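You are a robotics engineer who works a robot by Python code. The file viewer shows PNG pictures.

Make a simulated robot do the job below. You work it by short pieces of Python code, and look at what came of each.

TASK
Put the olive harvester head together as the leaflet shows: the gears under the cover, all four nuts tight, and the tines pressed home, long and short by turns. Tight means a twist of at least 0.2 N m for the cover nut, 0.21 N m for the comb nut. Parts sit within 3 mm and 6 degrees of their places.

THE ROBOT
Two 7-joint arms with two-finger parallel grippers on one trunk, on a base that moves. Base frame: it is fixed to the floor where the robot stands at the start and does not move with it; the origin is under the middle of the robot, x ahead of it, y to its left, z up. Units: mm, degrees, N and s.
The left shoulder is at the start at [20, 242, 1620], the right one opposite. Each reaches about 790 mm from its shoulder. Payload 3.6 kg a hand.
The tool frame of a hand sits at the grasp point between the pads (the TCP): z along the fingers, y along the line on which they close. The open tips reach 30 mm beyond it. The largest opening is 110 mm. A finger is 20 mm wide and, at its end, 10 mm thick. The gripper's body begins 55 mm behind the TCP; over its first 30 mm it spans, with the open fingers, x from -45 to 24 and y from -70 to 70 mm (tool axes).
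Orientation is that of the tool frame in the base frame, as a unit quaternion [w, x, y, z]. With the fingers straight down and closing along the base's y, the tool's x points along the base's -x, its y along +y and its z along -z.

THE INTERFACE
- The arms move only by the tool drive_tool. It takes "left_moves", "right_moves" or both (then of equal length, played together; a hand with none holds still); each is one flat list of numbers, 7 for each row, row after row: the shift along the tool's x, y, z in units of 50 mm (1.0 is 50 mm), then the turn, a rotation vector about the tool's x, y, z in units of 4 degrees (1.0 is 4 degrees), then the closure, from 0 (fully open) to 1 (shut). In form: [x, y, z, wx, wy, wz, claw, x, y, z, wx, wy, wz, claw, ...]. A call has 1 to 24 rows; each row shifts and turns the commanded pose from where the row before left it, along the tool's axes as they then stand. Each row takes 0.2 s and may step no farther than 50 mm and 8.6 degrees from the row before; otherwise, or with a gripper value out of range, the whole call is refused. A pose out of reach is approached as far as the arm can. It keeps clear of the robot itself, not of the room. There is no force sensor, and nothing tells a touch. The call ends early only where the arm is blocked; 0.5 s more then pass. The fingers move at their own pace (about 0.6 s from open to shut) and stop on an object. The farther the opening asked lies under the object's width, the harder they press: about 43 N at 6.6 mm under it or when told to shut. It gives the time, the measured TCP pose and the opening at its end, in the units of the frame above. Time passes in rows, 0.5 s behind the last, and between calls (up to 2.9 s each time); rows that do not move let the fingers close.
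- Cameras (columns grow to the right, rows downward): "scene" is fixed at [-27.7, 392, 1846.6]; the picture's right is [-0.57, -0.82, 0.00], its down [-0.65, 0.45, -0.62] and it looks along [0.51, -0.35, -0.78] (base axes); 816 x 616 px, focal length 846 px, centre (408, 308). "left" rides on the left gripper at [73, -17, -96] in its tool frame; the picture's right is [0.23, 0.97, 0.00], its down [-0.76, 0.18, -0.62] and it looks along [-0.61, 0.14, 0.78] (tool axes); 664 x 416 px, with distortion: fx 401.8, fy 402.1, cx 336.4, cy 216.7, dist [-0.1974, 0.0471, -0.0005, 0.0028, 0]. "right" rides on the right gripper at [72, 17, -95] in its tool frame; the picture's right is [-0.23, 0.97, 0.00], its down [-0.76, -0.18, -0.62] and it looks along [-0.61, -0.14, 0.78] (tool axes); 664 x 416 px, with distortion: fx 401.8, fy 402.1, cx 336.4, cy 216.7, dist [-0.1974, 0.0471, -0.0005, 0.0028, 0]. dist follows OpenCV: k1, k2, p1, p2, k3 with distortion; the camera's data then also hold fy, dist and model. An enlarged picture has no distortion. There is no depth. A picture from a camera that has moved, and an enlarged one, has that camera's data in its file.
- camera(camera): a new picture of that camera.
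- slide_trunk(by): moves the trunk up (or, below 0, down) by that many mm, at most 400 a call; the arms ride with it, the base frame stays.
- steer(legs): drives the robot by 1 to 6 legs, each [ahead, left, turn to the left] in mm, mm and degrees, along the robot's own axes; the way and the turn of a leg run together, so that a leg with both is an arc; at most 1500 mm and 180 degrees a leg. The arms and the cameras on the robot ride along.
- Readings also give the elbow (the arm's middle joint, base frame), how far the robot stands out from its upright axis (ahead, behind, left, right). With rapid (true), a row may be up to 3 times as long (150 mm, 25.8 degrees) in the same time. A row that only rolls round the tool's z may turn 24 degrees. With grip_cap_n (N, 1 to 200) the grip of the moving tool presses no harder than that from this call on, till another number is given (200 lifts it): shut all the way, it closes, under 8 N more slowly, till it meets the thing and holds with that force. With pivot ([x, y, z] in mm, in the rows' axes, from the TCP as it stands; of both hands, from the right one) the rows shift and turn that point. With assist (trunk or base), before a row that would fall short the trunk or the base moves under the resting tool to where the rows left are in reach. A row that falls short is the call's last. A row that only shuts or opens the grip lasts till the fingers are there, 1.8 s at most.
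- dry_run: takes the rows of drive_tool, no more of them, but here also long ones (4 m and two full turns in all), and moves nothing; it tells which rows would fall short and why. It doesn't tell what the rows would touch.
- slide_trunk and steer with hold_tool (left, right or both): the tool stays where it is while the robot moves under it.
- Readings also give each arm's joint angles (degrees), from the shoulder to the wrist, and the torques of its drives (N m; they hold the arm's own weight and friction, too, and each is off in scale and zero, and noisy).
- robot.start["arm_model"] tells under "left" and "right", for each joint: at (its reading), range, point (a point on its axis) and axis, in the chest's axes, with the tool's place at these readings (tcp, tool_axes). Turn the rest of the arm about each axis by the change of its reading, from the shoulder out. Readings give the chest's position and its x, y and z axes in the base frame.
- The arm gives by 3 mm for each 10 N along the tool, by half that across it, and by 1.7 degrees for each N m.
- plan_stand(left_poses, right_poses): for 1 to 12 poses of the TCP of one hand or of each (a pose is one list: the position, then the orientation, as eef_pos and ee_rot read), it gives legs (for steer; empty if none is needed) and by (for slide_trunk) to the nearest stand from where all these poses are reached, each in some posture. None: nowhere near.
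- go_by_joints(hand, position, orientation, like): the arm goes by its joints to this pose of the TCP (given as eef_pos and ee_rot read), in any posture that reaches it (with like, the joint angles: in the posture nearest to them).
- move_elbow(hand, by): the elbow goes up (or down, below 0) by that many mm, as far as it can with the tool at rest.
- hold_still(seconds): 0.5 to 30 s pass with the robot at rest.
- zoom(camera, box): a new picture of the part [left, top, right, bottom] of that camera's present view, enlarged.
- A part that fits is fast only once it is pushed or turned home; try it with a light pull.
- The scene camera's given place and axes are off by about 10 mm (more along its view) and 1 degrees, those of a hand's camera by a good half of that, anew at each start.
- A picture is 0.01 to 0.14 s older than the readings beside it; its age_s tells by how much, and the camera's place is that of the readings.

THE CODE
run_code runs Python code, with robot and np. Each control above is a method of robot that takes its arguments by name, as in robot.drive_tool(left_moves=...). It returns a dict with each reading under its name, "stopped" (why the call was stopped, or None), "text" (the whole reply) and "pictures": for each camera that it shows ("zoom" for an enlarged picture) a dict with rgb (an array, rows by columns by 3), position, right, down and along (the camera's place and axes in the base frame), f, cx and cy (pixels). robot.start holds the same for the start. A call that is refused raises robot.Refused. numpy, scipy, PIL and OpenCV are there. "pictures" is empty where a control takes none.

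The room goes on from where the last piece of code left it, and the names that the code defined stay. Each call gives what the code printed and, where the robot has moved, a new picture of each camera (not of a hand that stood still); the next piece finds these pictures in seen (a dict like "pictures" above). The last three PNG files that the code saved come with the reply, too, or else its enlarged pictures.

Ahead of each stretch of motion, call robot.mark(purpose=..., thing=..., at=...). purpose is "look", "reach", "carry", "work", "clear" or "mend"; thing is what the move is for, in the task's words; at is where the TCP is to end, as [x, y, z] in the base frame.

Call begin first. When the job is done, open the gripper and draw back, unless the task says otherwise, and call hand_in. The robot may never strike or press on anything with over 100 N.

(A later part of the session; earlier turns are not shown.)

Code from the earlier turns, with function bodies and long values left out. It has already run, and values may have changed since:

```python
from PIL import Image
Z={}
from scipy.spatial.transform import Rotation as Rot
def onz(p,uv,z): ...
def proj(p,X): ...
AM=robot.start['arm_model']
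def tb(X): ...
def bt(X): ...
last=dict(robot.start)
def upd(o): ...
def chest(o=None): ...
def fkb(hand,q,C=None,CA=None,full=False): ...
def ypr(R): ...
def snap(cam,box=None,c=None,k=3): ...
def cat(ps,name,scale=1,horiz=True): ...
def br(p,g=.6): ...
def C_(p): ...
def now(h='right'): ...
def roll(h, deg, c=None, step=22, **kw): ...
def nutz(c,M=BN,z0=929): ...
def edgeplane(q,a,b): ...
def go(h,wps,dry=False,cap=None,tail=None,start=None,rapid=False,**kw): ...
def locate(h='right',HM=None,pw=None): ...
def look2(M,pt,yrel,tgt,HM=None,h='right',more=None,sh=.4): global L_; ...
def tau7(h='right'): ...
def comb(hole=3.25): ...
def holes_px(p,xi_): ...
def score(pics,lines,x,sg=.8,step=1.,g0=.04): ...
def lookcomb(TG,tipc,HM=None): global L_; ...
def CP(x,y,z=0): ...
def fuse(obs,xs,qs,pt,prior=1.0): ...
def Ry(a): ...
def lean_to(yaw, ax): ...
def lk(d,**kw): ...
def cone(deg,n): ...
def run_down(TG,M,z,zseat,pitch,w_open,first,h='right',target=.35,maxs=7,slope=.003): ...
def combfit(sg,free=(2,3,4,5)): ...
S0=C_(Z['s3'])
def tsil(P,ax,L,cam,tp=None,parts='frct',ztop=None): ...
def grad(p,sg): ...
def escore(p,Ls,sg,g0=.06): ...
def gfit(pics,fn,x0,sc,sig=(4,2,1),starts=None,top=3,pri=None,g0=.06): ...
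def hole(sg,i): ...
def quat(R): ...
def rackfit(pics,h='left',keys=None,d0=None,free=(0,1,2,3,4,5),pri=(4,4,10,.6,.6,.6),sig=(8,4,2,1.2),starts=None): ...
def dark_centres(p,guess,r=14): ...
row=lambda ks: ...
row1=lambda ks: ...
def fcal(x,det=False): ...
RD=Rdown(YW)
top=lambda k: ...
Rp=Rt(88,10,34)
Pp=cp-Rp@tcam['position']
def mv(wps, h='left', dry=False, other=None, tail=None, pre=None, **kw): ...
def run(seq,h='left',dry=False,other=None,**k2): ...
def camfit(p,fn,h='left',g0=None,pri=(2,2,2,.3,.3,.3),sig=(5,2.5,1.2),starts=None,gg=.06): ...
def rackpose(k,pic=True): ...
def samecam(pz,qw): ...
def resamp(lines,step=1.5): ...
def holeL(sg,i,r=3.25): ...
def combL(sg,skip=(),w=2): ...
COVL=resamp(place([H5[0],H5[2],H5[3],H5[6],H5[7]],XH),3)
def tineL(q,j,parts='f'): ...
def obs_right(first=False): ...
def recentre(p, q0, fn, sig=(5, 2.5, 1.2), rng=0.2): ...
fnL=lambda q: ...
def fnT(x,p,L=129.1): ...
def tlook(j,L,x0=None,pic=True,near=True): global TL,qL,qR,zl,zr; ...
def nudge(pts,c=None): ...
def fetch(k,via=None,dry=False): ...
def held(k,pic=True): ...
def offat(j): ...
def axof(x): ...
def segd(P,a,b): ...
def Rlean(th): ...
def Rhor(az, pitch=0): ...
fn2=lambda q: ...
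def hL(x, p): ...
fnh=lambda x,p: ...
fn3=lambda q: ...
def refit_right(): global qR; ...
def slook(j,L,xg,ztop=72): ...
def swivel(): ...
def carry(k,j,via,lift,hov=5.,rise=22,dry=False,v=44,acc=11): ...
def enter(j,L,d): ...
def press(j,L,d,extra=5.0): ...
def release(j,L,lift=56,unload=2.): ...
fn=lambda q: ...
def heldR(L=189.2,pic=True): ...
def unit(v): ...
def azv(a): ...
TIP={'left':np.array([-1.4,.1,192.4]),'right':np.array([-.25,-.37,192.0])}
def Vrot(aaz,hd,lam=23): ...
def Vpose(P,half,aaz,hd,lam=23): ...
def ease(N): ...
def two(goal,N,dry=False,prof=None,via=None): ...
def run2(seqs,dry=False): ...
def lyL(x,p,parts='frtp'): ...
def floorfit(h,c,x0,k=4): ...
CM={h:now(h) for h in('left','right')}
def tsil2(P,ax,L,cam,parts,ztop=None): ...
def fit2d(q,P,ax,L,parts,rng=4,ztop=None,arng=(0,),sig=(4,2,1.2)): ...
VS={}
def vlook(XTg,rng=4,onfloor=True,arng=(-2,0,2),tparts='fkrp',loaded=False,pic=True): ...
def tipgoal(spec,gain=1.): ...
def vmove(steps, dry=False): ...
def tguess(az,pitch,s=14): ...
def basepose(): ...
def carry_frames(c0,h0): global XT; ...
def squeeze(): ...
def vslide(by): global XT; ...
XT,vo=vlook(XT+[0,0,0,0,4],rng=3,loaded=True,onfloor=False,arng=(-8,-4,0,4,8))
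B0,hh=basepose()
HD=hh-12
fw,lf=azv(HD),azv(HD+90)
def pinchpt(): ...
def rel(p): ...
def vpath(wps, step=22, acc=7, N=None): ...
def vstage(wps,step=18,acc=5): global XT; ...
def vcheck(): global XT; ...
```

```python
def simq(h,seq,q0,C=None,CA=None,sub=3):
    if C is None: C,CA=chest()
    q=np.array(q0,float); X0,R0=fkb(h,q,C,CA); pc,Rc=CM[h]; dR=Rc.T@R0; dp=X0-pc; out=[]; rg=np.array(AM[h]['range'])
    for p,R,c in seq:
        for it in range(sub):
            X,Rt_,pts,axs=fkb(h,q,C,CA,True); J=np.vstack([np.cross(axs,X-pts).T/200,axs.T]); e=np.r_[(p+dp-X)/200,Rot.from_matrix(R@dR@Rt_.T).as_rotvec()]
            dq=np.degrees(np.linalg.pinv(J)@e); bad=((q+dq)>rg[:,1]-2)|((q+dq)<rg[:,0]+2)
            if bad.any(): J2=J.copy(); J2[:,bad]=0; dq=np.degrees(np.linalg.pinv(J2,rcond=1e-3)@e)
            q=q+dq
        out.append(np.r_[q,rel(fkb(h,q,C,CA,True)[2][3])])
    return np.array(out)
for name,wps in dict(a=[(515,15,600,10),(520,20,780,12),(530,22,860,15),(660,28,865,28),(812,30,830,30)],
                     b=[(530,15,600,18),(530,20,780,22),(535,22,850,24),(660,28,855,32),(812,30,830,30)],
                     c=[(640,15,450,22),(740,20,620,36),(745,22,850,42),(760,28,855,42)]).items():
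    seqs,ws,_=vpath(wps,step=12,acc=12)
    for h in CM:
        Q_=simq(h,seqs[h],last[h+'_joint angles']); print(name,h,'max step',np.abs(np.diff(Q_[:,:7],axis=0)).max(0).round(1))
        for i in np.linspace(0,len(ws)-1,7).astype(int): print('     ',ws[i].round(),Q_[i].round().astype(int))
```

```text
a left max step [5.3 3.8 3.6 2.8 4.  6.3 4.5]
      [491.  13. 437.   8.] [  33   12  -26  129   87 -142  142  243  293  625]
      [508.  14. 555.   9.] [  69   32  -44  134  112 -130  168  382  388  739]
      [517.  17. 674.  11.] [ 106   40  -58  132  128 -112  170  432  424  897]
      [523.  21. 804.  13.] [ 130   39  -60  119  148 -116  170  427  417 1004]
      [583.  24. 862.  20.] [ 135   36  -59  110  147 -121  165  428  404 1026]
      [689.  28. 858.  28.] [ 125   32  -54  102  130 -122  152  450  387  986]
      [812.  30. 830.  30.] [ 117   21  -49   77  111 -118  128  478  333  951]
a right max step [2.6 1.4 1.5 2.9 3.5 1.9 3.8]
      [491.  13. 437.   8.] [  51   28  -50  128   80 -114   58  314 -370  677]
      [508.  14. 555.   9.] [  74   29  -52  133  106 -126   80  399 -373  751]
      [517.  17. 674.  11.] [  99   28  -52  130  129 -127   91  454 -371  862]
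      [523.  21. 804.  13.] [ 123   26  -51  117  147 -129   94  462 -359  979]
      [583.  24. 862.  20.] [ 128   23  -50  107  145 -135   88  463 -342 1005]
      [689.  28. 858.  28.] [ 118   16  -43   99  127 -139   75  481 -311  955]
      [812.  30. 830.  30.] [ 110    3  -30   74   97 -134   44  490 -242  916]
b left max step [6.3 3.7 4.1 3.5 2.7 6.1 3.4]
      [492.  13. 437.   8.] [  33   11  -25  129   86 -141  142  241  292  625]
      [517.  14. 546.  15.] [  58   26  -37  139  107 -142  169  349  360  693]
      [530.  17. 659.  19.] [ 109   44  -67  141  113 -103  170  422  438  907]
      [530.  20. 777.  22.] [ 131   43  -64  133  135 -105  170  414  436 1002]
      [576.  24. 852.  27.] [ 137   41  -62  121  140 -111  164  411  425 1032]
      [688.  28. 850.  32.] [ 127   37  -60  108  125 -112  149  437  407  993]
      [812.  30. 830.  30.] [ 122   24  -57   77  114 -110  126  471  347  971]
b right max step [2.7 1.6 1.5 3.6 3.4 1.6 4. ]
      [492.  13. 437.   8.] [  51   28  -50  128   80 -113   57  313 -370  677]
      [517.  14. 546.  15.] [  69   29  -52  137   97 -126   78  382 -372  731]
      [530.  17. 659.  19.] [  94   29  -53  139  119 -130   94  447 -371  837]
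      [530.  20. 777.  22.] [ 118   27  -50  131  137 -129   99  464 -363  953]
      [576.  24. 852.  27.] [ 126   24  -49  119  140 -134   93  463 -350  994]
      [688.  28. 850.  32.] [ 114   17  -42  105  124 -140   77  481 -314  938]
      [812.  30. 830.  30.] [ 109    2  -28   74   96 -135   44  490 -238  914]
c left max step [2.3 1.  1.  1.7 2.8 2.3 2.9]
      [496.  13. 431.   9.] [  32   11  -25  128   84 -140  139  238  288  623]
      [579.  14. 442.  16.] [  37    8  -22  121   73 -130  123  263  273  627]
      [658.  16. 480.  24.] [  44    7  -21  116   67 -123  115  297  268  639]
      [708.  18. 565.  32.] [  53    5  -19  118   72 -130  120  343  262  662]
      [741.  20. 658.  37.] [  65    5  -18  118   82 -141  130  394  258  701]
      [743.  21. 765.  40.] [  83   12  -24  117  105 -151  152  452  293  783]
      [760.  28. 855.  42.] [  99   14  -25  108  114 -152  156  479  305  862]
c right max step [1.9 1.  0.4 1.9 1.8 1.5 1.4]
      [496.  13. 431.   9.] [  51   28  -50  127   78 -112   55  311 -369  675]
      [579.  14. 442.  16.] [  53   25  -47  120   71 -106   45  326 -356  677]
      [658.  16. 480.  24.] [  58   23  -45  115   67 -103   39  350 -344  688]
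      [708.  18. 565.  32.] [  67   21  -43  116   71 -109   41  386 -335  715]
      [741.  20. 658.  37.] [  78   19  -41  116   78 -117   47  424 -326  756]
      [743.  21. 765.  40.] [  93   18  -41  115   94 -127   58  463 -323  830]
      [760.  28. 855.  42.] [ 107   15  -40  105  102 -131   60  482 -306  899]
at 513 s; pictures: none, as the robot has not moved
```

```python
qf=C_(Z['f1']); qc=C_(Z['cr1w'])
print([tb(onz(qf,uv,0)).round().tolist() for uv in((0,0),(0,150),(100,0))],[tb(onz(qc,uv,0)).round().tolist() for uv in((240,290),(400,270),(560,250),(660,300))])
c0,h0=basepose(); o=upd(robot.steer(legs=[[-200,0,0]])); print(o['stopped'],o['text'].split('\n')[0],tb(basepose()[0]),basepose()[1]-12); carry_frames(c0,h0)
B0,hh=basepose(); HD=hh-12; fw,lf=azv(HD),azv(HD+90)
vcheck()
```

```text
[[-508.0, -450.0, 0.0], [-113.0, -727.0, 0.0], [-310.0, -161.0, 0.0]] [[-972.0, 37.0, 0.0], [-715.0, -769.0, 0.0], [-493.0, -1567.0, 0.0], [-846.0, -2545.0, 0.0]]
None t: 514.6 [-337.18 -345.86    0.  ] 17.9
scores [np.float64(0.62), np.float64(0.39), np.float64(0.55), np.float64(0.56), np.float64(0.55), np.float64(0.41)] res 1.0 target [ 115.9 -195.7  441.8] az 46.8 pitch -14.8
   left tip: along 11.4 across 5.8 z 426.9 | gap 0.03 at s=13.5, 8.5 above tip | in-hand [ 0.45  0.37 -0.13] tip-cmd (al,ac,z) [-2.1  0.8 -1.9]
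   right tip: along 15.2 across -8.0 z 429.4 | gap 0.29 at s=14.5, 6.3 above tip | in-hand [ 0.24 -0.39  0.06] tip-cmd (al,ac,z) [-2.6 -7.1 -1.9]
  interference 7.4, shear along 2.6, vertical -0.0
  gauge 0.38 tip step (L-R) -1.0 pinch [490.  13. 430.] rod tip [ 201. -105.  409.]
at 515 s; pictures: scene, right, left, a.png
```

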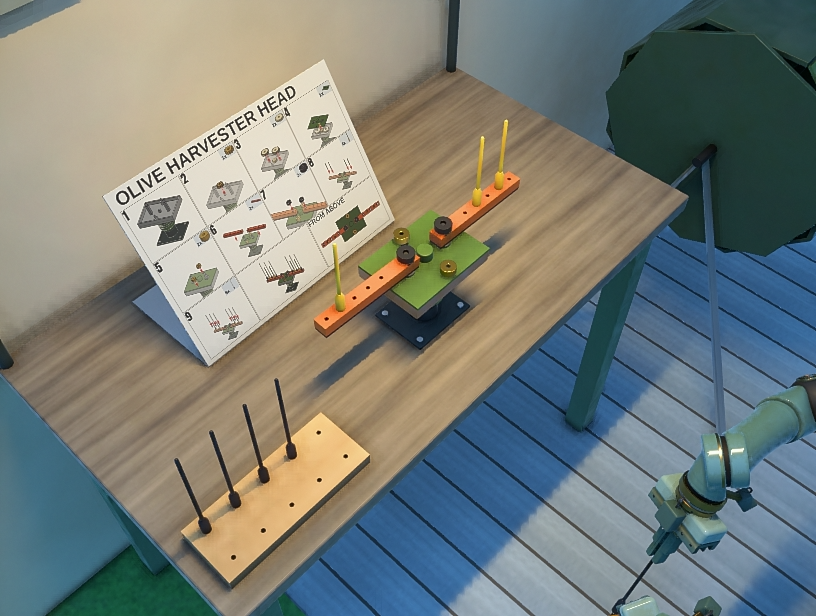

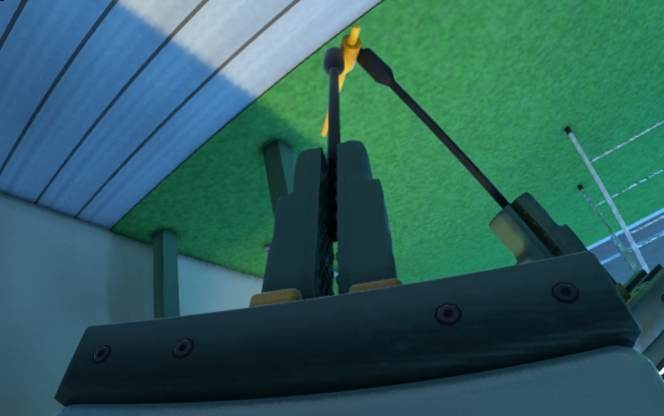

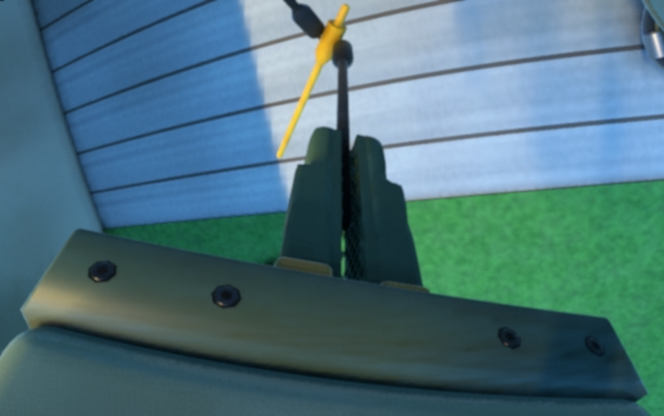

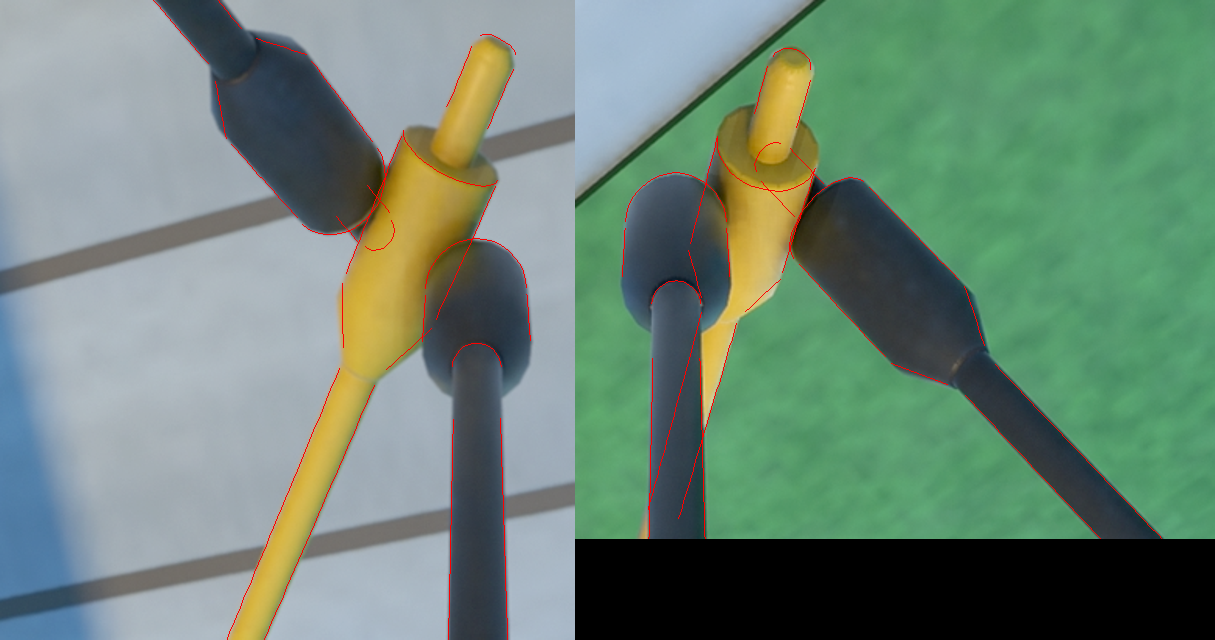

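```python
def rebase(frac):
    # the command has slipped toward the measured pose by this part of a 0.6 gauge
    for h,sg in(('left',1),('right',-1)): CM[h]=(CM[h][0],CM[h][1]@Rot.from_euler('x',-sg*frac,degrees=True).as_matrix())
rebase(.35)
def vstage(wps,step=16,acc=5,sq=0.,rollL=0.,dvert=0.):
    global XT
    seqs,ws,(P0,P,Rr)=vpath(wps,step,acc); N=len(ws); assert N<=24,N
    o=VS['out']; a=axof(XT); nn=unit(o['left']['tip']-o['right']['tip']); nn=unit(nn-a*(nn@a))
    for h,sg in(('left',1),('right',-1)):
        loc=CM[h][1].T@(-sg*nn*sq); S_=[]
        for i,(p,R,c) in enumerate(seqs[h]):
            p=p+R@loc*min(1,(i+1)/2)+R@[0,0,sg*dvert/2]*(i+1)/N
            if h=='left' and rollL: R2=R@Rot.from_euler('z',rollL*(i+1)/N,degrees=True).as_matrix(); p=p+R@TIP[h]-R2@TIP[h]; R=R2
            S_.append((p,R,c))
        seqs[h]=S_
    if not run2(seqs,dry=True): return
    run2(seqs); VS['tilt']=ws[-1][3]; a=Rr@axof(XT); XT=np.r_[P+Rr@(XT[:3]-P0),np.degrees(np.arctan2(a[1],a[0])),np.degrees(np.arcsin(a[2]))]; VS['dfl']={h:Rr@v for h,v in VS['dfl'].items()}
    vcheck()
vstage([(640,15,460,22)],sq=1.8,rollL=15)
```

```text
['every row is in reach']
left cmd [180.5 -86.7 624.7] read-cmd [-1.6 -0.3 -0.4] w 4.1 q [43, 9, -23, 116, 67, -121, 102] elbow [-148.    7.  638.]
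right cmd [ 226.1 -224.2  625.8] read-cmd [-0.1 -3.   0.4] w 4.5 q [57, 24, -47, 115, 67, -102, 39] elbow [ 100. -572.  690.]
t 518.3 extra 0.6
scores [np.float64(0.51), np.float64(0.47), np.float64(0.52), np.float64(0.48), np.float64(0.48), np.float64(0.42)] res 1.2 target [ 253.9 -145.9  469.4] az 44.6 pitch -0.9
   left tip: along 15.2 across 4.7 z 457.4 | gap 0.04 at s=14.2, 8.2 above tip | in-hand [0.26 0.4  0.  ] tip-cmd (al,ac,z) [ 0.1  4.2 -0.9]
   right tip: along 17.3 across -9.1 z 462.0 | gap 0.51 at s=14.3, 6.2 above tip | in-hand [ 0.43 -0.63 -0.11] tip-cmd (al,ac,z) [-2.2 -5.6  0.3]
  interference 9.2, shear along 3.6, vertical -1.2
  gauge 0.51 tip step (L-R) -1.3 pinch [640.  15. 460.] rod tip [346. -55. 468.]
at 518 s; pictures: scene, right, left, a.png
```

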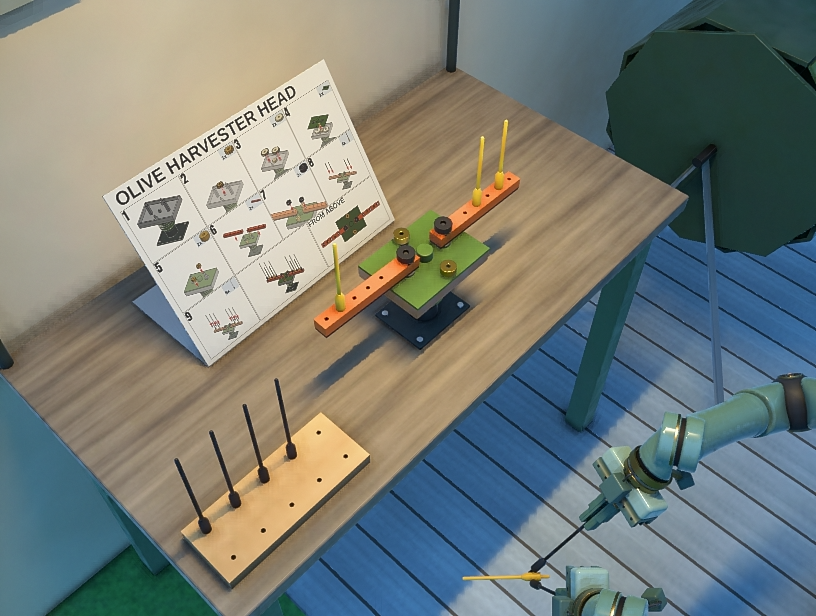

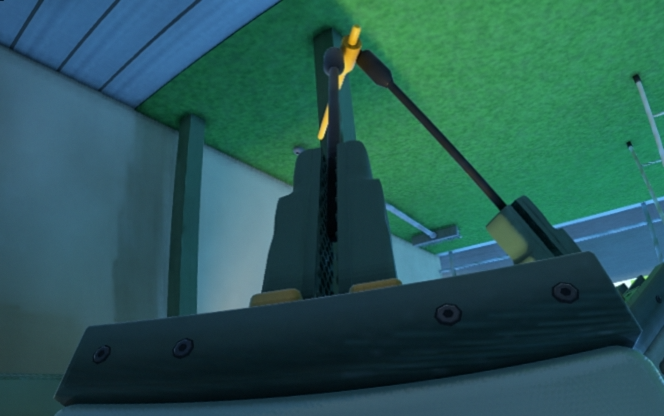

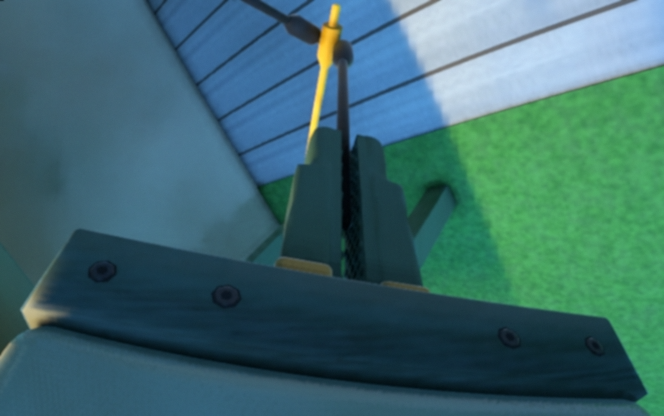

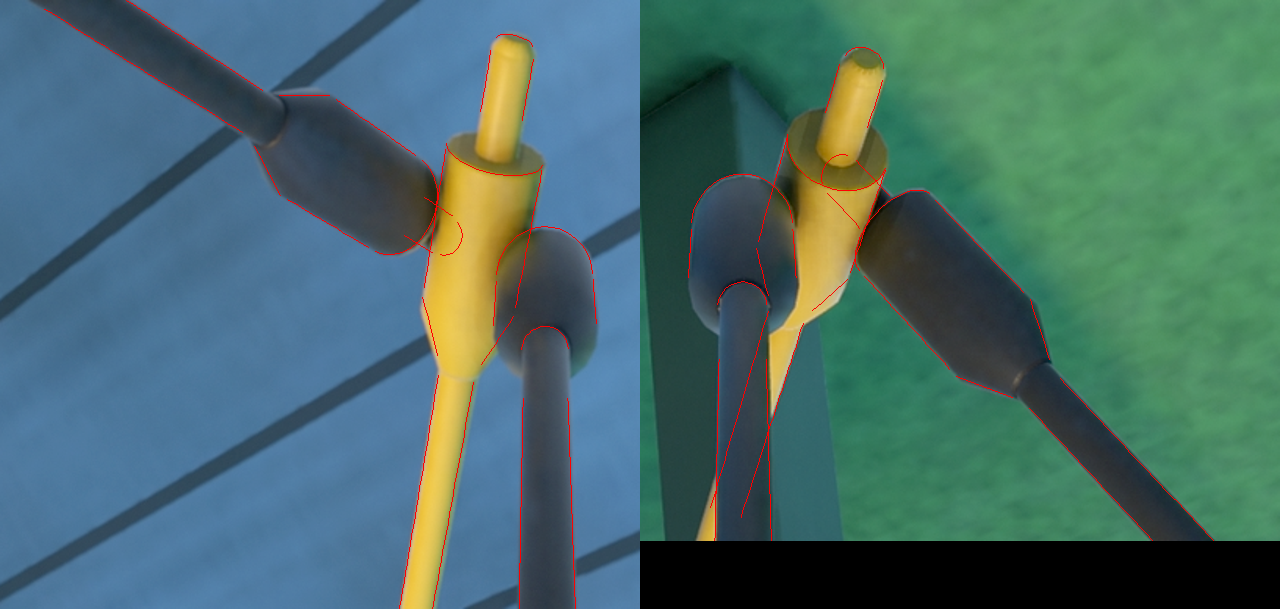

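```python
vstage([(708,20,650,35)],sq=.7)
```

```text
['every row is in reach']
left cmd [210.5 -72.4 795.5] read-cmd [-1.7 -1.3 -2.1] w 4.1 q [66, 13, -25, 123, 89, -141, 126] elbow [-57.  58. 711.]
right cmd [ 255.  -209.   796.3] read-cmd [ 0.5 -1.1  0.3] w 4.5 q [78, 20, -43, 121, 82, -121, 54] elbow [ 171. -534.  759.]
t 522.1 extra 0.1
scores [np.float64(0.45), np.float64(0.44), np.float64(0.46), np.float64(0.48), np.float64(0.59), np.float64(0.47)] res 1.2 target [ 316.2 -120.7  652.2] az 48.8 pitch 16.4
   left tip: along 17.2 across 3.1 z 644.3 | gap -0.11 at s=13.9, 8.5 above tip | in-hand [ 0.27  0.44 -0.01] tip-cmd (al,ac,z) [ 0.9  4.9 -3.7]
   right tip: along 18.1 across -9.8 z 651.2 | gap 0.21 at s=14.5, 6.4 above tip | in-hand [ 0.22 -0.74  0.04] tip-cmd (al,ac,z) [-1.6 -5.3 -0.8]
  interference 10.2, shear along 2.9, vertical -2.9
  gauge 0.59 tip step (L-R) -1.4 pinch [708.  20. 650.] rod tip [398. -28. 689.]
at 522 s; pictures: scene, right, left, a.png
```

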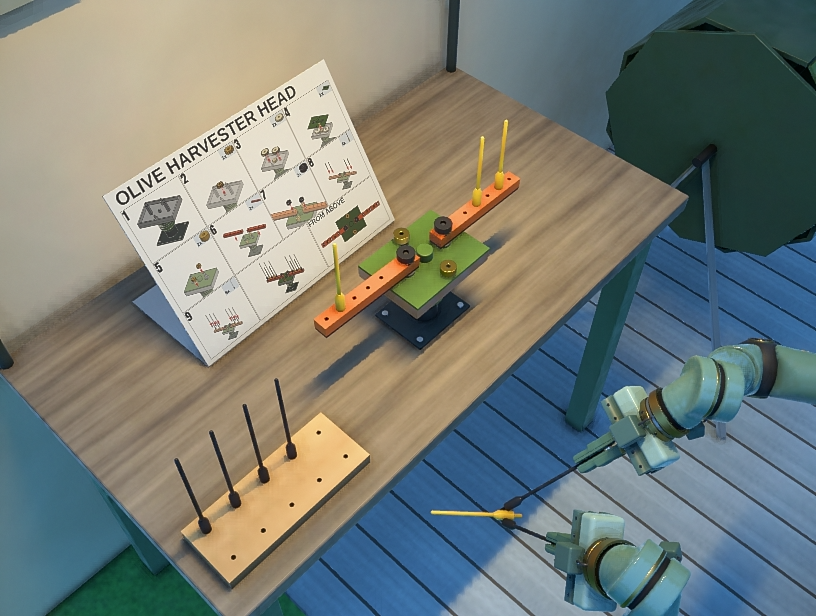

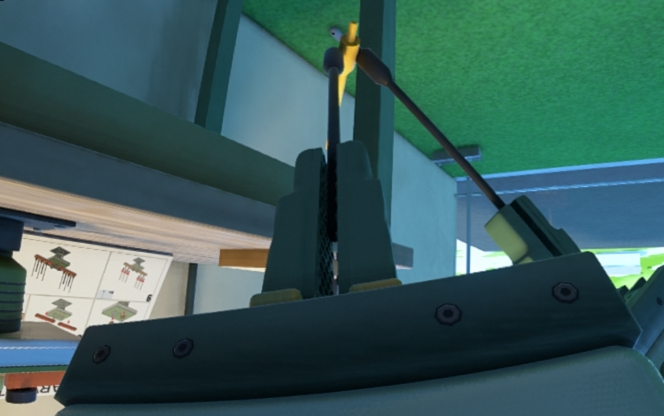

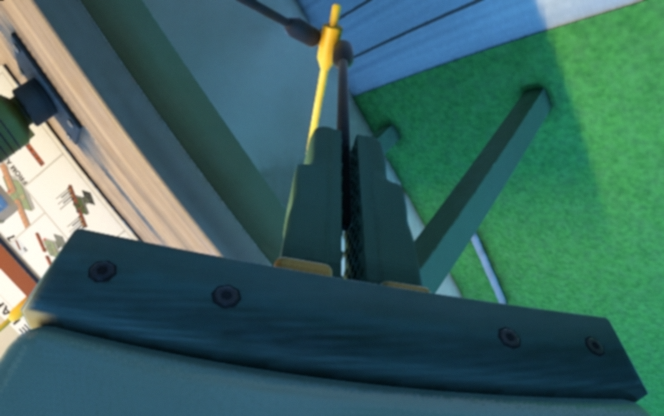

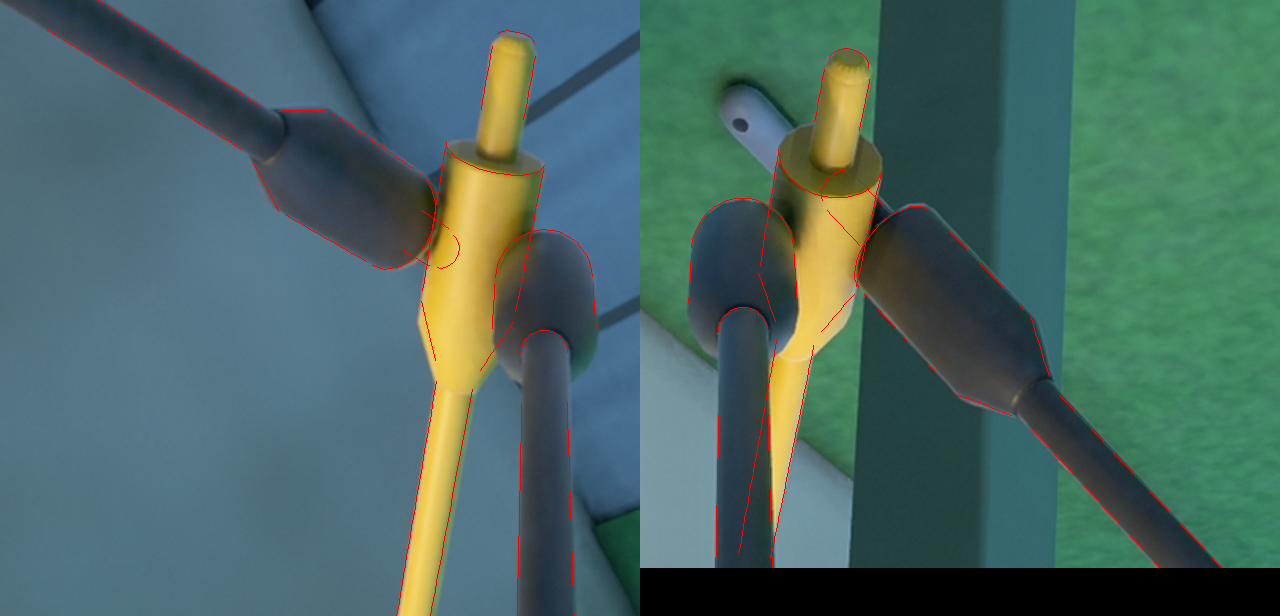

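```python
print('goal',rel(bt([621,-7,790])))
seqs,ws,_=vpath([(730,24,825,41),(800,30,835,41),(920,35,825,38)],step=12,acc=12); ok=True
for h in CM:
    Q_=simq(h,seqs[h],last[h+'_joint angles']); print(h,'max step',np.abs(np.diff(Q_[:,:7],axis=0)).max(0).round(1)); ok&=np.abs(Q_[:,5]).max()<158 and np.abs(Q_[:,6]).max()<165
    for i in np.linspace(0,len(ws)-1,6).astype(int): print('     ',ws[i].round(),Q_[i].round().astype(int))
if ok: vstage([(730,24,825,41)],step=13,sq=.3)
```

```text
goal [1015.94   27.95  790.  ]
left max step [2.2 2.  1.8 5.5 3.7 4.1 4.4]
      [709.  20. 657.  35.] [  67   13  -26  123   91 -141  128  398  298  715]
      [718.  22. 727.  38.] [  80   17  -28  122  103 -145  139  436  316  771]
      [727.  23. 796.  40.] [  93   19  -31  118  112 -146  144  461  327  832]
      [772.  28. 831.  41.] [  96   13  -26  106  108 -148  135  473  300  849]
      [842.  32. 831.  40.] [  98    3  -16   87   89 -142  112  482  247  857]
      [920.  35. 825.  38.] [ 109    0  -15   56   71 -117   85  490  231  915]
right max step [1.9 1.3 1.  5.9 2.1 3.3 4. ]
      [709.  20. 657.  35.] [  79   20  -43  121   83 -122   55  429 -333  762]
      [718.  22. 727.  38.] [  89   20  -43  120   93 -128   62  456 -330  811]
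      [727.  23. 796.  40.] [ 100   19  -43  116  101 -131   66  475 -325  864]
      [772.  28. 831.  41.] [ 103   14  -39  104   98 -130   56  484 -300  881]
      [842.  32. 831.  40.] [ 105    7  -34   84   86 -121   37  489 -263  889]
      [920.  35. 825.  38.] [ 114   -1  -33   51   74 -103   13  491 -222  939]
['every row is in reach']
left cmd [216.4 -66.6 959.1] read-cmd [-2.8 -2.  -0.5] w 4.1 q [101, 24, -37, 116, 112, -136, 141] elbow [ -7. 129. 879.]
right cmd [ 260.5 -202.8  959.6] read-cmd [-1.8 -0.8  0.7] w 4.0 q [105, 19, -43, 114, 103, -132, 67] elbow [ 214. -510.  892.]
t 526.0 extra 0.2
scores [np.float64(0.38), np.float64(0.52), np.float64(0.38), np.float64(0.47), np.float64(0.53), np.float64(0.51)] res 1.0 target [ 336.1 -112.4  826.9] az 59.4 pitch 23.1
   left tip: along 17.0 across 1.7 z 820.0 | gap 0.13 at s=13.8, 8.7 above tip | in-hand [ 0.37  0.71 -0.1 ] tip-cmd (al,ac,z) [-0.5  5.6 -2.9]
   right tip: along 18.1 across -10.6 z 828.7 | gap -0.24 at s=14.4, 7.7 above tip | in-hand [ 0.28 -0.98  0.1 ] tip-cmd (al,ac,z) [-2.3 -4.2  1.6]
  interference 10.5, shear along 2.1, vertical -4.5
  gauge 0.84 tip step (L-R) -0.7 pinch [730.  24. 825.] rod tip [397. -10. 877.]
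at 526 s; pictures: scene, right, left, a.png
```

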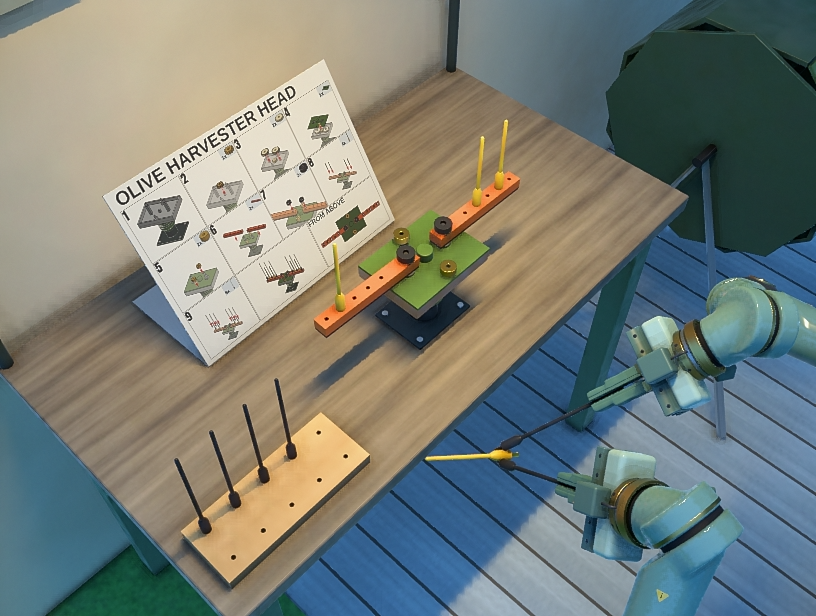

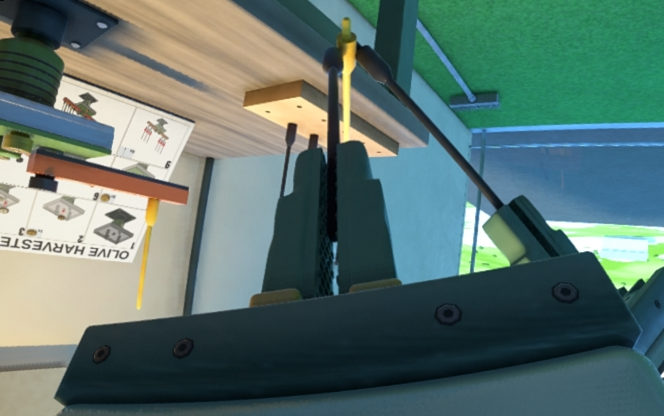

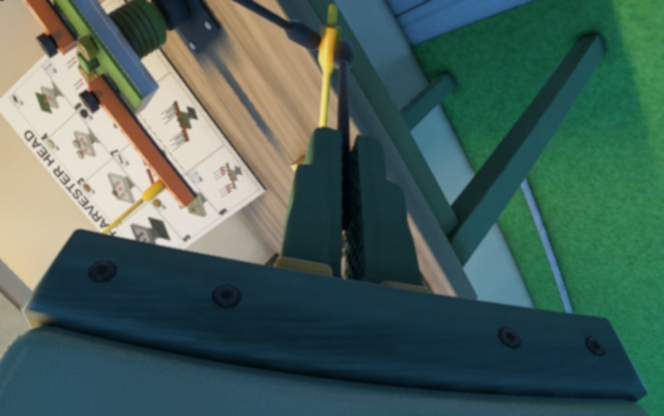

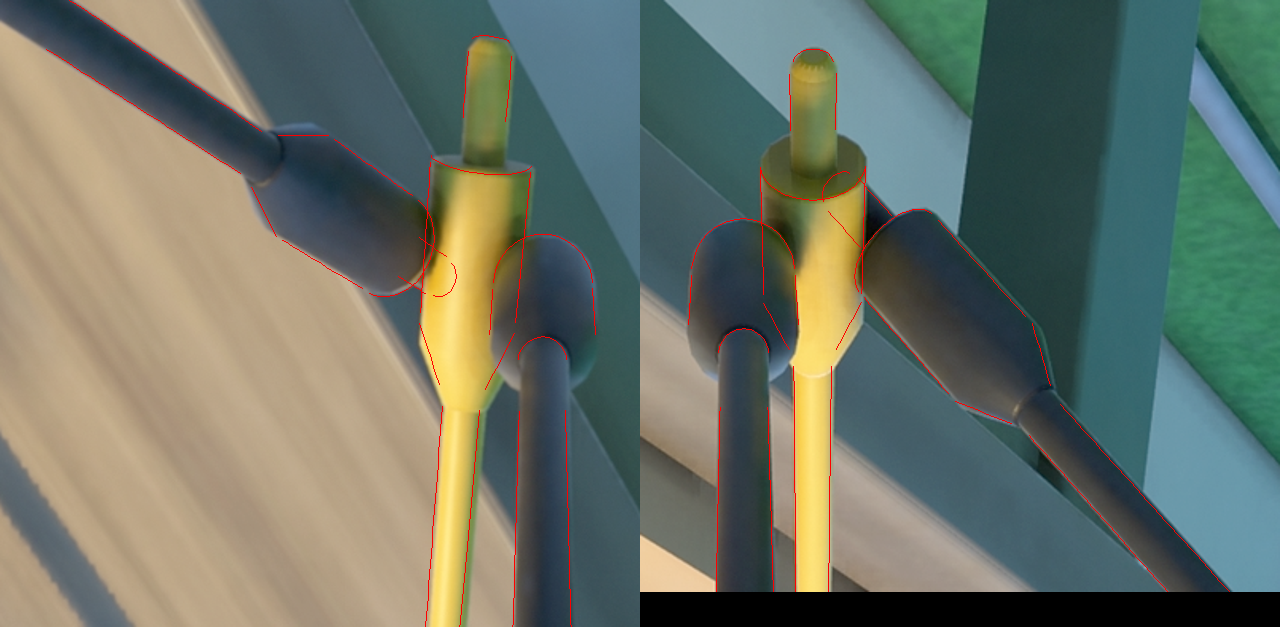

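```python
import inspect
seqs,ws,(P0,P,Rr)=vpath([(800,28,835,41),(905,25,828,39)],13,5); print(len(ws),tb(P))
for h in CM:
    o=simq(h,seqs[h],last[h+'_joint angles']); print(h,o[[len(o)//2,-1]].round().astype(int).tolist())
robot.mark(purpose='mend',thing='dropped short tine',at=[*map(float,seqs['left'][-1][0])])
vstage([(800,28,835,41),(905,25,828,39)],step=13)
```

```text
16 [516.33 -43.91 828.  ]
left [[101, 12, -28, 90, 95, -132, 116, 480, 291, 873], [108, 5, -25, 63, 80, -117, 93, 489, 252, 909]]
right [[104, 9, -36, 89, 87, -123, 41, 487, -274, 886], [110, 3, -33, 63, 77, -108, 19, 492, -242, 918]]
['every row is in reach']
left cmd [387.2 -10.4 966.1] read-cmd [-2.9  0.4 -0.7] w 4.5 q [108, 5, -26, 64, 80, -116, 93] elbow [ 49.  49. 912.]
right cmd [ 431.3 -146.6  966.6] read-cmd [-2.1  1.4  0.2] w 4.0 q [110, 2, -33, 63, 76, -108, 19] elbow [ 204. -423.  924.]
t 529.7 extra 0.2
scores [np.float64(0.59), np.float64(0.51), np.float64(0.39), np.float64(0.62), np.float64(0.58), np.float64(0.44)] res 0.7 target [503.7 -54.8 829.2] az 59.0 pitch 22.5
   left tip: along 16.2 across 2.3 z 822.4 | gap 0.00 at s=13.3, 8.1 above tip | in-hand [0.46 0.98 0.  ] tip-cmd (al,ac,z) [ 1.9  6.3 -3.5]
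   right tip: along 16.8 across -10.4 z 831.1 | gap -0.14 at s=13.8, 6.6 above tip | in-hand [ 0.44 -1.15 -0.03] tip-cmd (al,ac,z) [-0.5 -3.9  1. ]
  interference 10.9, shear along 2.3, vertical -4.6
  gauge 1.06 tip step (L-R) -1.2 pinch [905.  25. 828.] rod tip [565.  47. 879.]
at 530 s; pictures: scene, right, left, a.png
```

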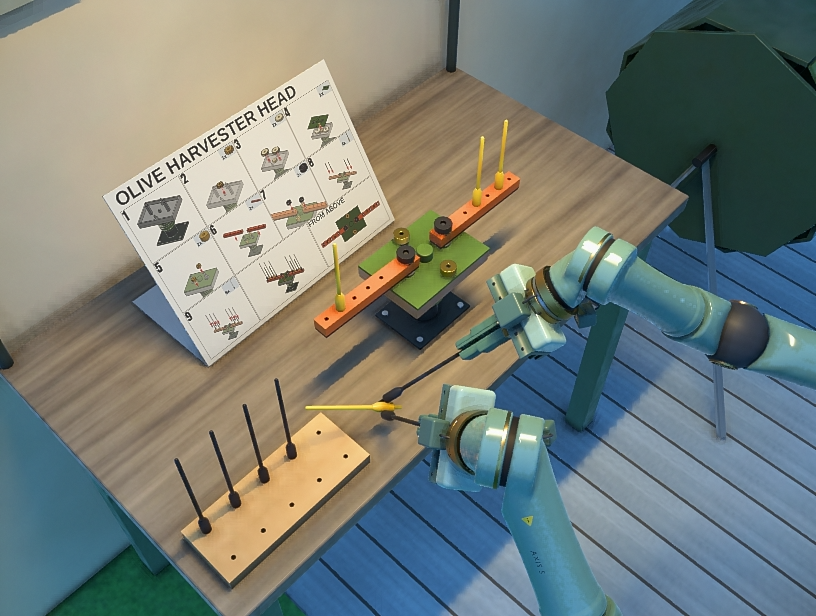

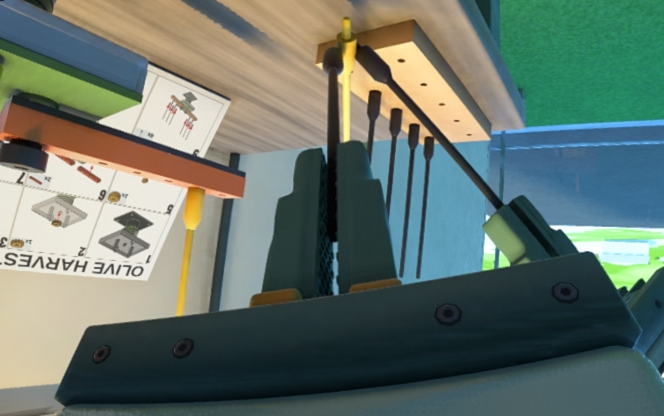

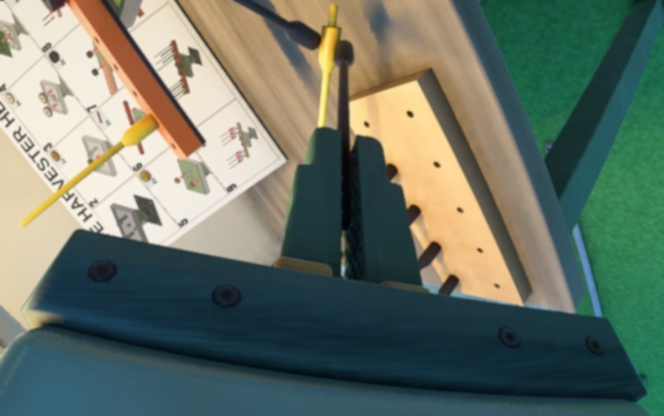

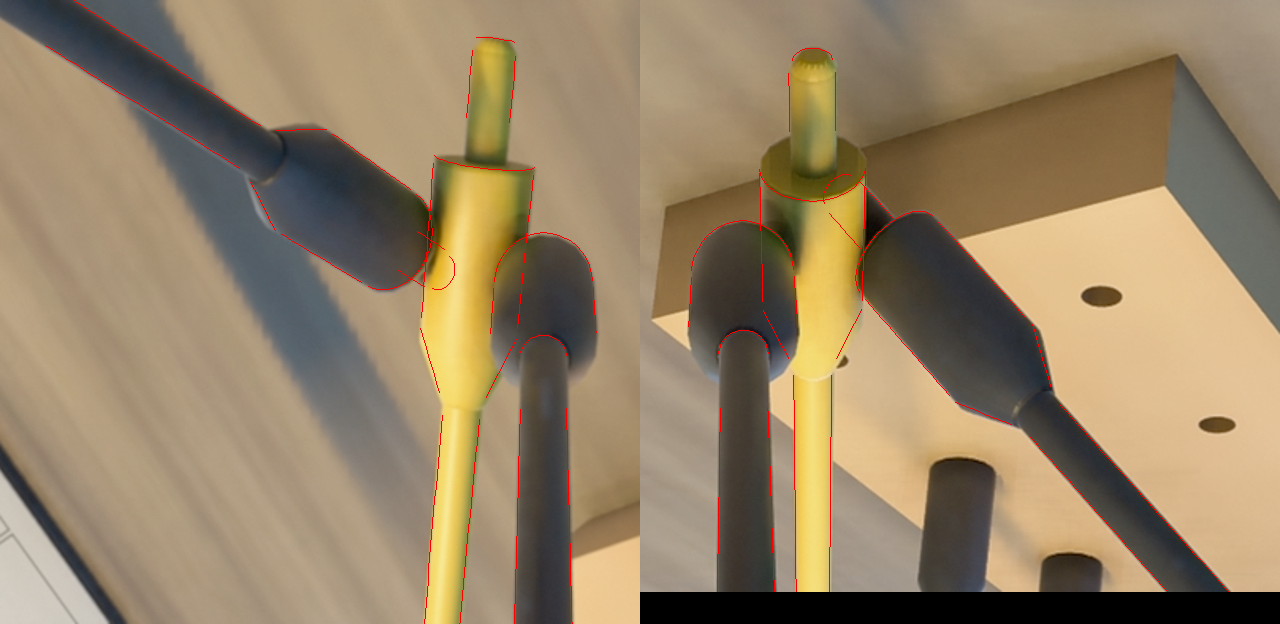

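```python
c0,h0=basepose()
robot.mark(purpose='mend',thing='dropped short tine',at=[*map(float,CM['left'][0]+111*fw)])
o=upd(robot.steer(legs=[[111,0,0]])); print(o['stopped'],o['text'][:300])
carry_frames(c0,h0); B0,HD=basepose(); fw=np.array([np.cos(np.radians(HD)),np.sin(np.radians(HD)),0]); lf=np.cross([0,0,1],fw)
print(tb(B0),HD-12)
for h in CM: p,R=now(h); print(h,tb(p-CM[h][0]).round(1),np.degrees(Rot.from_matrix(CM[h][1].T@R).as_rotvec()).round(2))
vcheck()
```

```text
None t: 533.0
left_eef_pos: [472.0, 124.7, 965.7]
left_ee_rot: [0.318, -0.418, 0.833, -0.173]
left_grip_width: 4.5
left_joint angles: [107.7, 5.4, -25.5, 64.3, 80.1, -116.4, 93.0]
left_joint torques: [15.25, -2.02, 4.63, 3.76, 0.73, 1.05, -0.08]
left_elbow: [129.5, 111.8, 910.8]
right_eef_pos: [544.5, 1.
[-233.48 -314.94    0.  ] 18.1
left [-1.1  1.1 -0.9] [-0.99 -0.35 -0.39]
right [-0.2  1.6 -0.1] [ 1.32  0.13 -0.07]
scores [np.float64(0.59), np.float64(0.58), np.float64(0.39), np.float64(0.6), np.float64(0.6), np.float64(0.48)] res 0.8 target [607.8 -20.4 828.6] az 57.2 pitch 24.0
   left tip: along 16.3 across 2.4 z 822.2 | gap -0.00 at s=13.1, 8.1 above tip | in-hand [ 0.51  1.   -0.01] tip-cmd (al,ac,z) [ 3.3  4.7 -3.7]
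   right tip: along 16.9 across -10.4 z 830.6 | gap -0.07 at s=13.9, 6.7 above tip | in-hand [ 0.45 -1.24 -0.03] tip-cmd (al,ac,z) [ 0.9 -5.7  0.5]
  interference 10.9, shear along 2.4, vertical -4.3
  gauge 1.12 tip step (L-R) -1.0 pinch [905.  25. 828.] rod tip [672.  79. 881.]
at 533 s; pictures: scene, right, left, a.png
```

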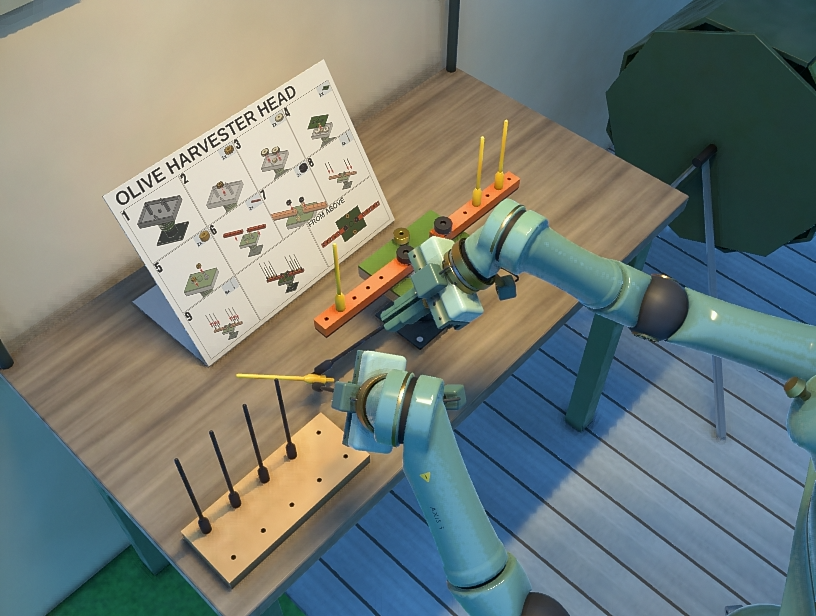

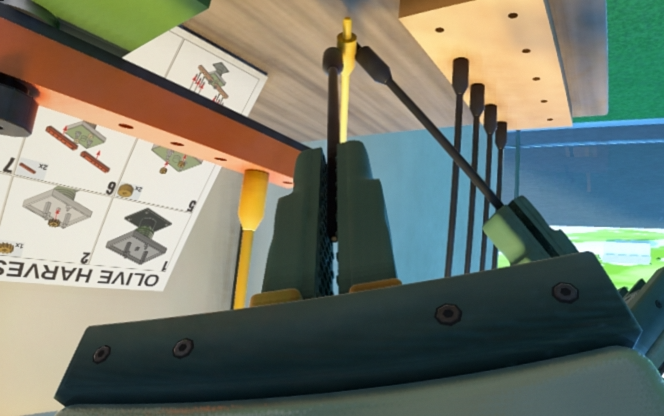

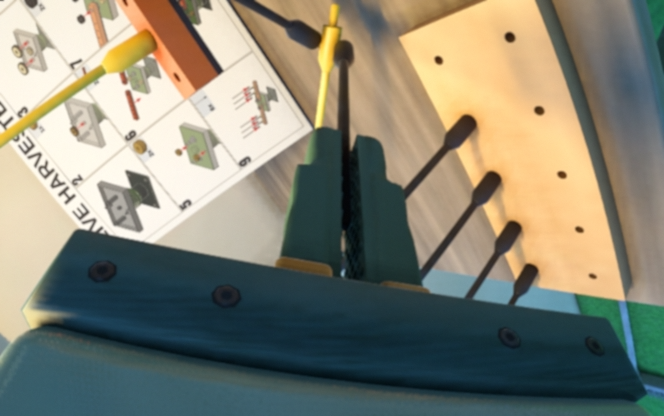

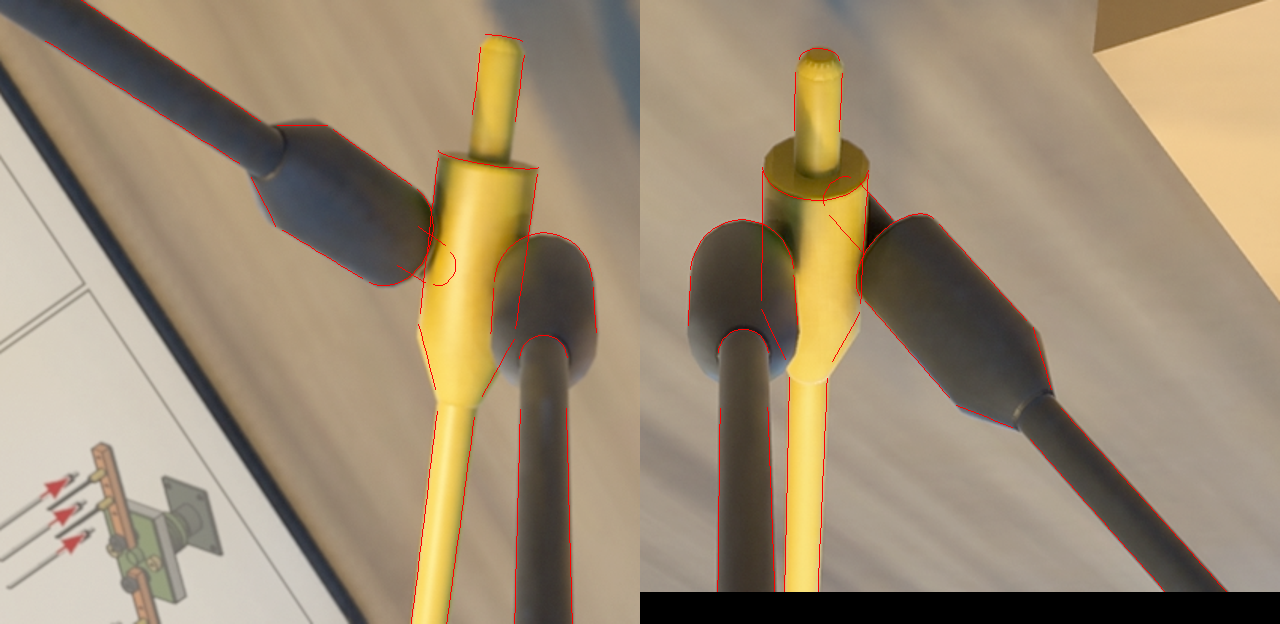

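```python
print([k for k in last]); print(last['chest'] if 'chest' in last else '')
print(XT, TIP, Pp, tb(Pp), ypr(Rp), ypr(RD))
print('cover extents',np.array([tb(p) for l in COVL for p in l]).min(0),np.array([tb(p) for l in COVL for p in l]).max(0))
for goal in [(915,25,790,33),(912,25,790,30),(922,25,790,35)]:
    seqs,ws,(P0,P,Rr)=vpath([goal],10,4); print(goal,len(ws),tb(P).round())
    for h in CM:
        o=simq(h,seqs[h],last[h+'_joint angles']); p,R,_=seqs[h][-1]
        pts=[[0,0,30],[0,0,0],[24,70,-55],[24,-70,-55],[-45,70,-55],[-45,-70,-55],[72,17 if h=='right' else -17,-95]]
        print(' ',h,o[-1].round().astype(int).tolist(),[tb(p+R@np.array(x,float)).round().astype(int).tolist() for x in pts])
    run2(seqs,dry=True)
```

```text
['stopped', 'text', 't', 'left_eef_pos', 'left_ee_rot', 'left_grip_width', 'left_joint angles', 'left_joint torques', 'left_elbow', 'right_eef_pos', 'right_ee_rot', 'right_grip_width', 'right_joint angles', 'right_joint torques', 'right_elbow', 'trunk travel left (down, up)', 'robot x, y, heading', 'stands out', 'chest position', 'chest axes', 'pictures', 'arm_model', 'right hand out of reach, approached as far as the arm can', "right joints allow a turn about the tool's z of", "left joints allow a turn about the tool's z of"]

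[598.73 106.44 828.57  69.22  24.01] {'left': array([ -1.4,   0.1, 192.4]), 'right': array([ -0.25,  -0.37, 192.  ])} [ 595.91 -453.34 1050.13] [ 488.63 -567.33 1050.13] [87.56  9.42 33.8 ] [-30.   0.   0.]
cover extents [ 553.35 -320.06  912.1 ] [ 673.65 -160.04  927.2 ]
(915, 25, 790, 33) 8 [628.  -7. 790.]
  left [112, 2, -26, 47, 78, -111, 85, 490, 240, 931] [[531, 25, 916], [514, 31, 939], [432, 73, 937], [500, -22, 1013], [476, 122, 958], [545, 26, 1034], [420, -12, 1002]]
  right [114, -1, -33, 46, 76, -103, 11, 490, -220, 939] [[569, -90, 916], [558, -105, 940], [469, -124, 955], [595, -179, 979], [484, -72, 997], [610, -127, 1022], [492, -202, 966]]
['every row is in reach']
(912, 25, 790, 30) 9 [626.  -8. 790.]
  left [117, 0, -25, 37, 78, -110, 82, 489, 228, 959] [[534, 26, 920], [518, 32, 944], [436, 75, 946], [509, -20, 1019], [482, 123, 963], [554, 29, 1037], [428, -9, 1012]]
  right [119, -4, -32, 35, 77, -102, 7, 486, -206, 966] [[573, -89, 921], [563, -104, 945], [475, -122, 965], [602, -177, 984], [492, -69, 1005], [619, -124, 1024], [498, -200, 976]]
['every row is in reach']
(922, 25, 790, 35) 8 [635.  -5. 790.]
  left [110, 3, -26, 50, 77, -109, 84, 490, 243, 921] [[534, 26, 913], [515, 31, 936], [433, 74, 932], [500, -23, 1009], [478, 122, 954], [544, 25, 1031], [420, -12, 995]]
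  right [112, -1, -33, 49, 74, -101, 11, 490, -224, 929] [[572, -89, 914], [560, -105, 936], [471, -124, 949], [596, -179, 976], [484, -72, 992], [609, -127, 1020], [493, -202, 959]]
['every row is in reach']
at 533 s; pictures: scene
```

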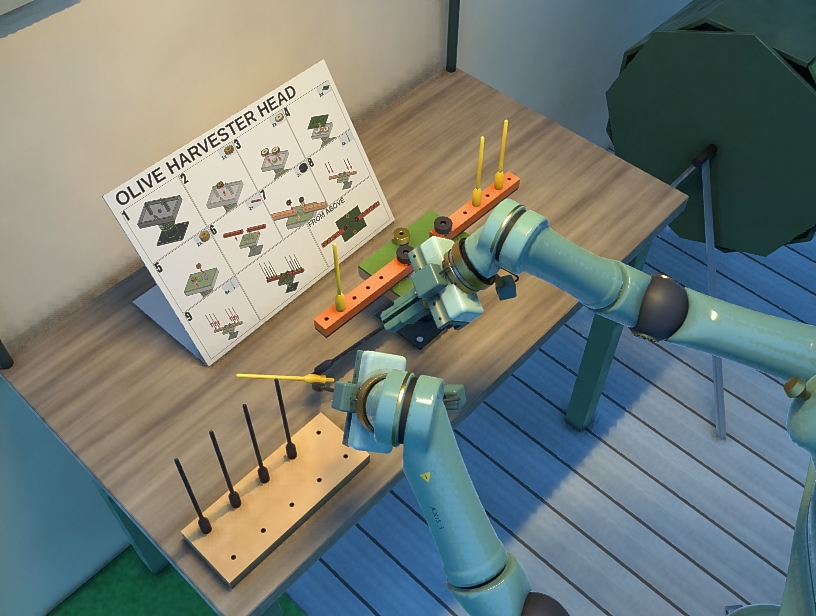

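```python
seqs,ws,(P0,P,Rr)=vpath([(916,25,791.5,35.5)],9,3.5)
robot.mark(purpose='mend',thing='dropped short tine',at=[*map(float,seqs['left'][-1][0])])
vstage([(916,25,791.5,35.5)],step=9,acc=3.5)
pl=snap('left',box=[250,0,470,130]); pr=snap('right',box=[260,0,480,130]); ps_=snap('scene',c=proj(S0,XT[:3]),k=6)
cat([br(p) if False else Image.fromarray(p['rgb']).resize((660,int(660*p['rgb'].shape[0]/p['rgb'].shape[1]))) for p in(pl,pr,ps_)],'b.png')
```

```text
['every row is in reach']
left cmd [508.4  29.2 936.2] read-cmd [-2.9  1.7 -1.1] w 4.0 q [108, 4, -26, 55, 77, -111, 87] elbow [155.  76. 916.]
right cmd [ 553.  -106.8  936.7] read-cmd [-1.6  1.7 -0.5] w 4.2 q [111, 0, -34, 53, 75, -103, 13] elbow [ 304. -380.  924.]
t 535.0 extra 0.1
scores [np.float64(0.52), np.float64(0.55), np.float64(0.4), np.float64(0.57), np.float64(0.61), np.float64(0.3)] res 23.1 target [633.   -9.6 782. ] az 61.2 pitch 43.0
   left tip: along 3.4 across 13.0 z 786.6 | gap -0.87 at s=1.1, -10.6 above tip | in-hand [0.75 0.96 0.02] tip-cmd (al,ac,z) [ 4.   7.1 -3. ]
   right tip: along 1.2 across 0.1 z 792.4 | gap -8.97 at s=7.8, -6.7 above tip | in-hand [ 0.25 -1.04 -0.06] tip-cmd (al,ac,z) [-1.2 -3.1 -1. ]
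  interference 10.8, shear along 3.1, vertical -2.1
  gauge 1.00 tip step (L-R) -0.6 pinch [916.  25. 792.] rod tip [678.  73. 870.]
at 535 s; pictures: scene, right, left, a.png, b.png
```

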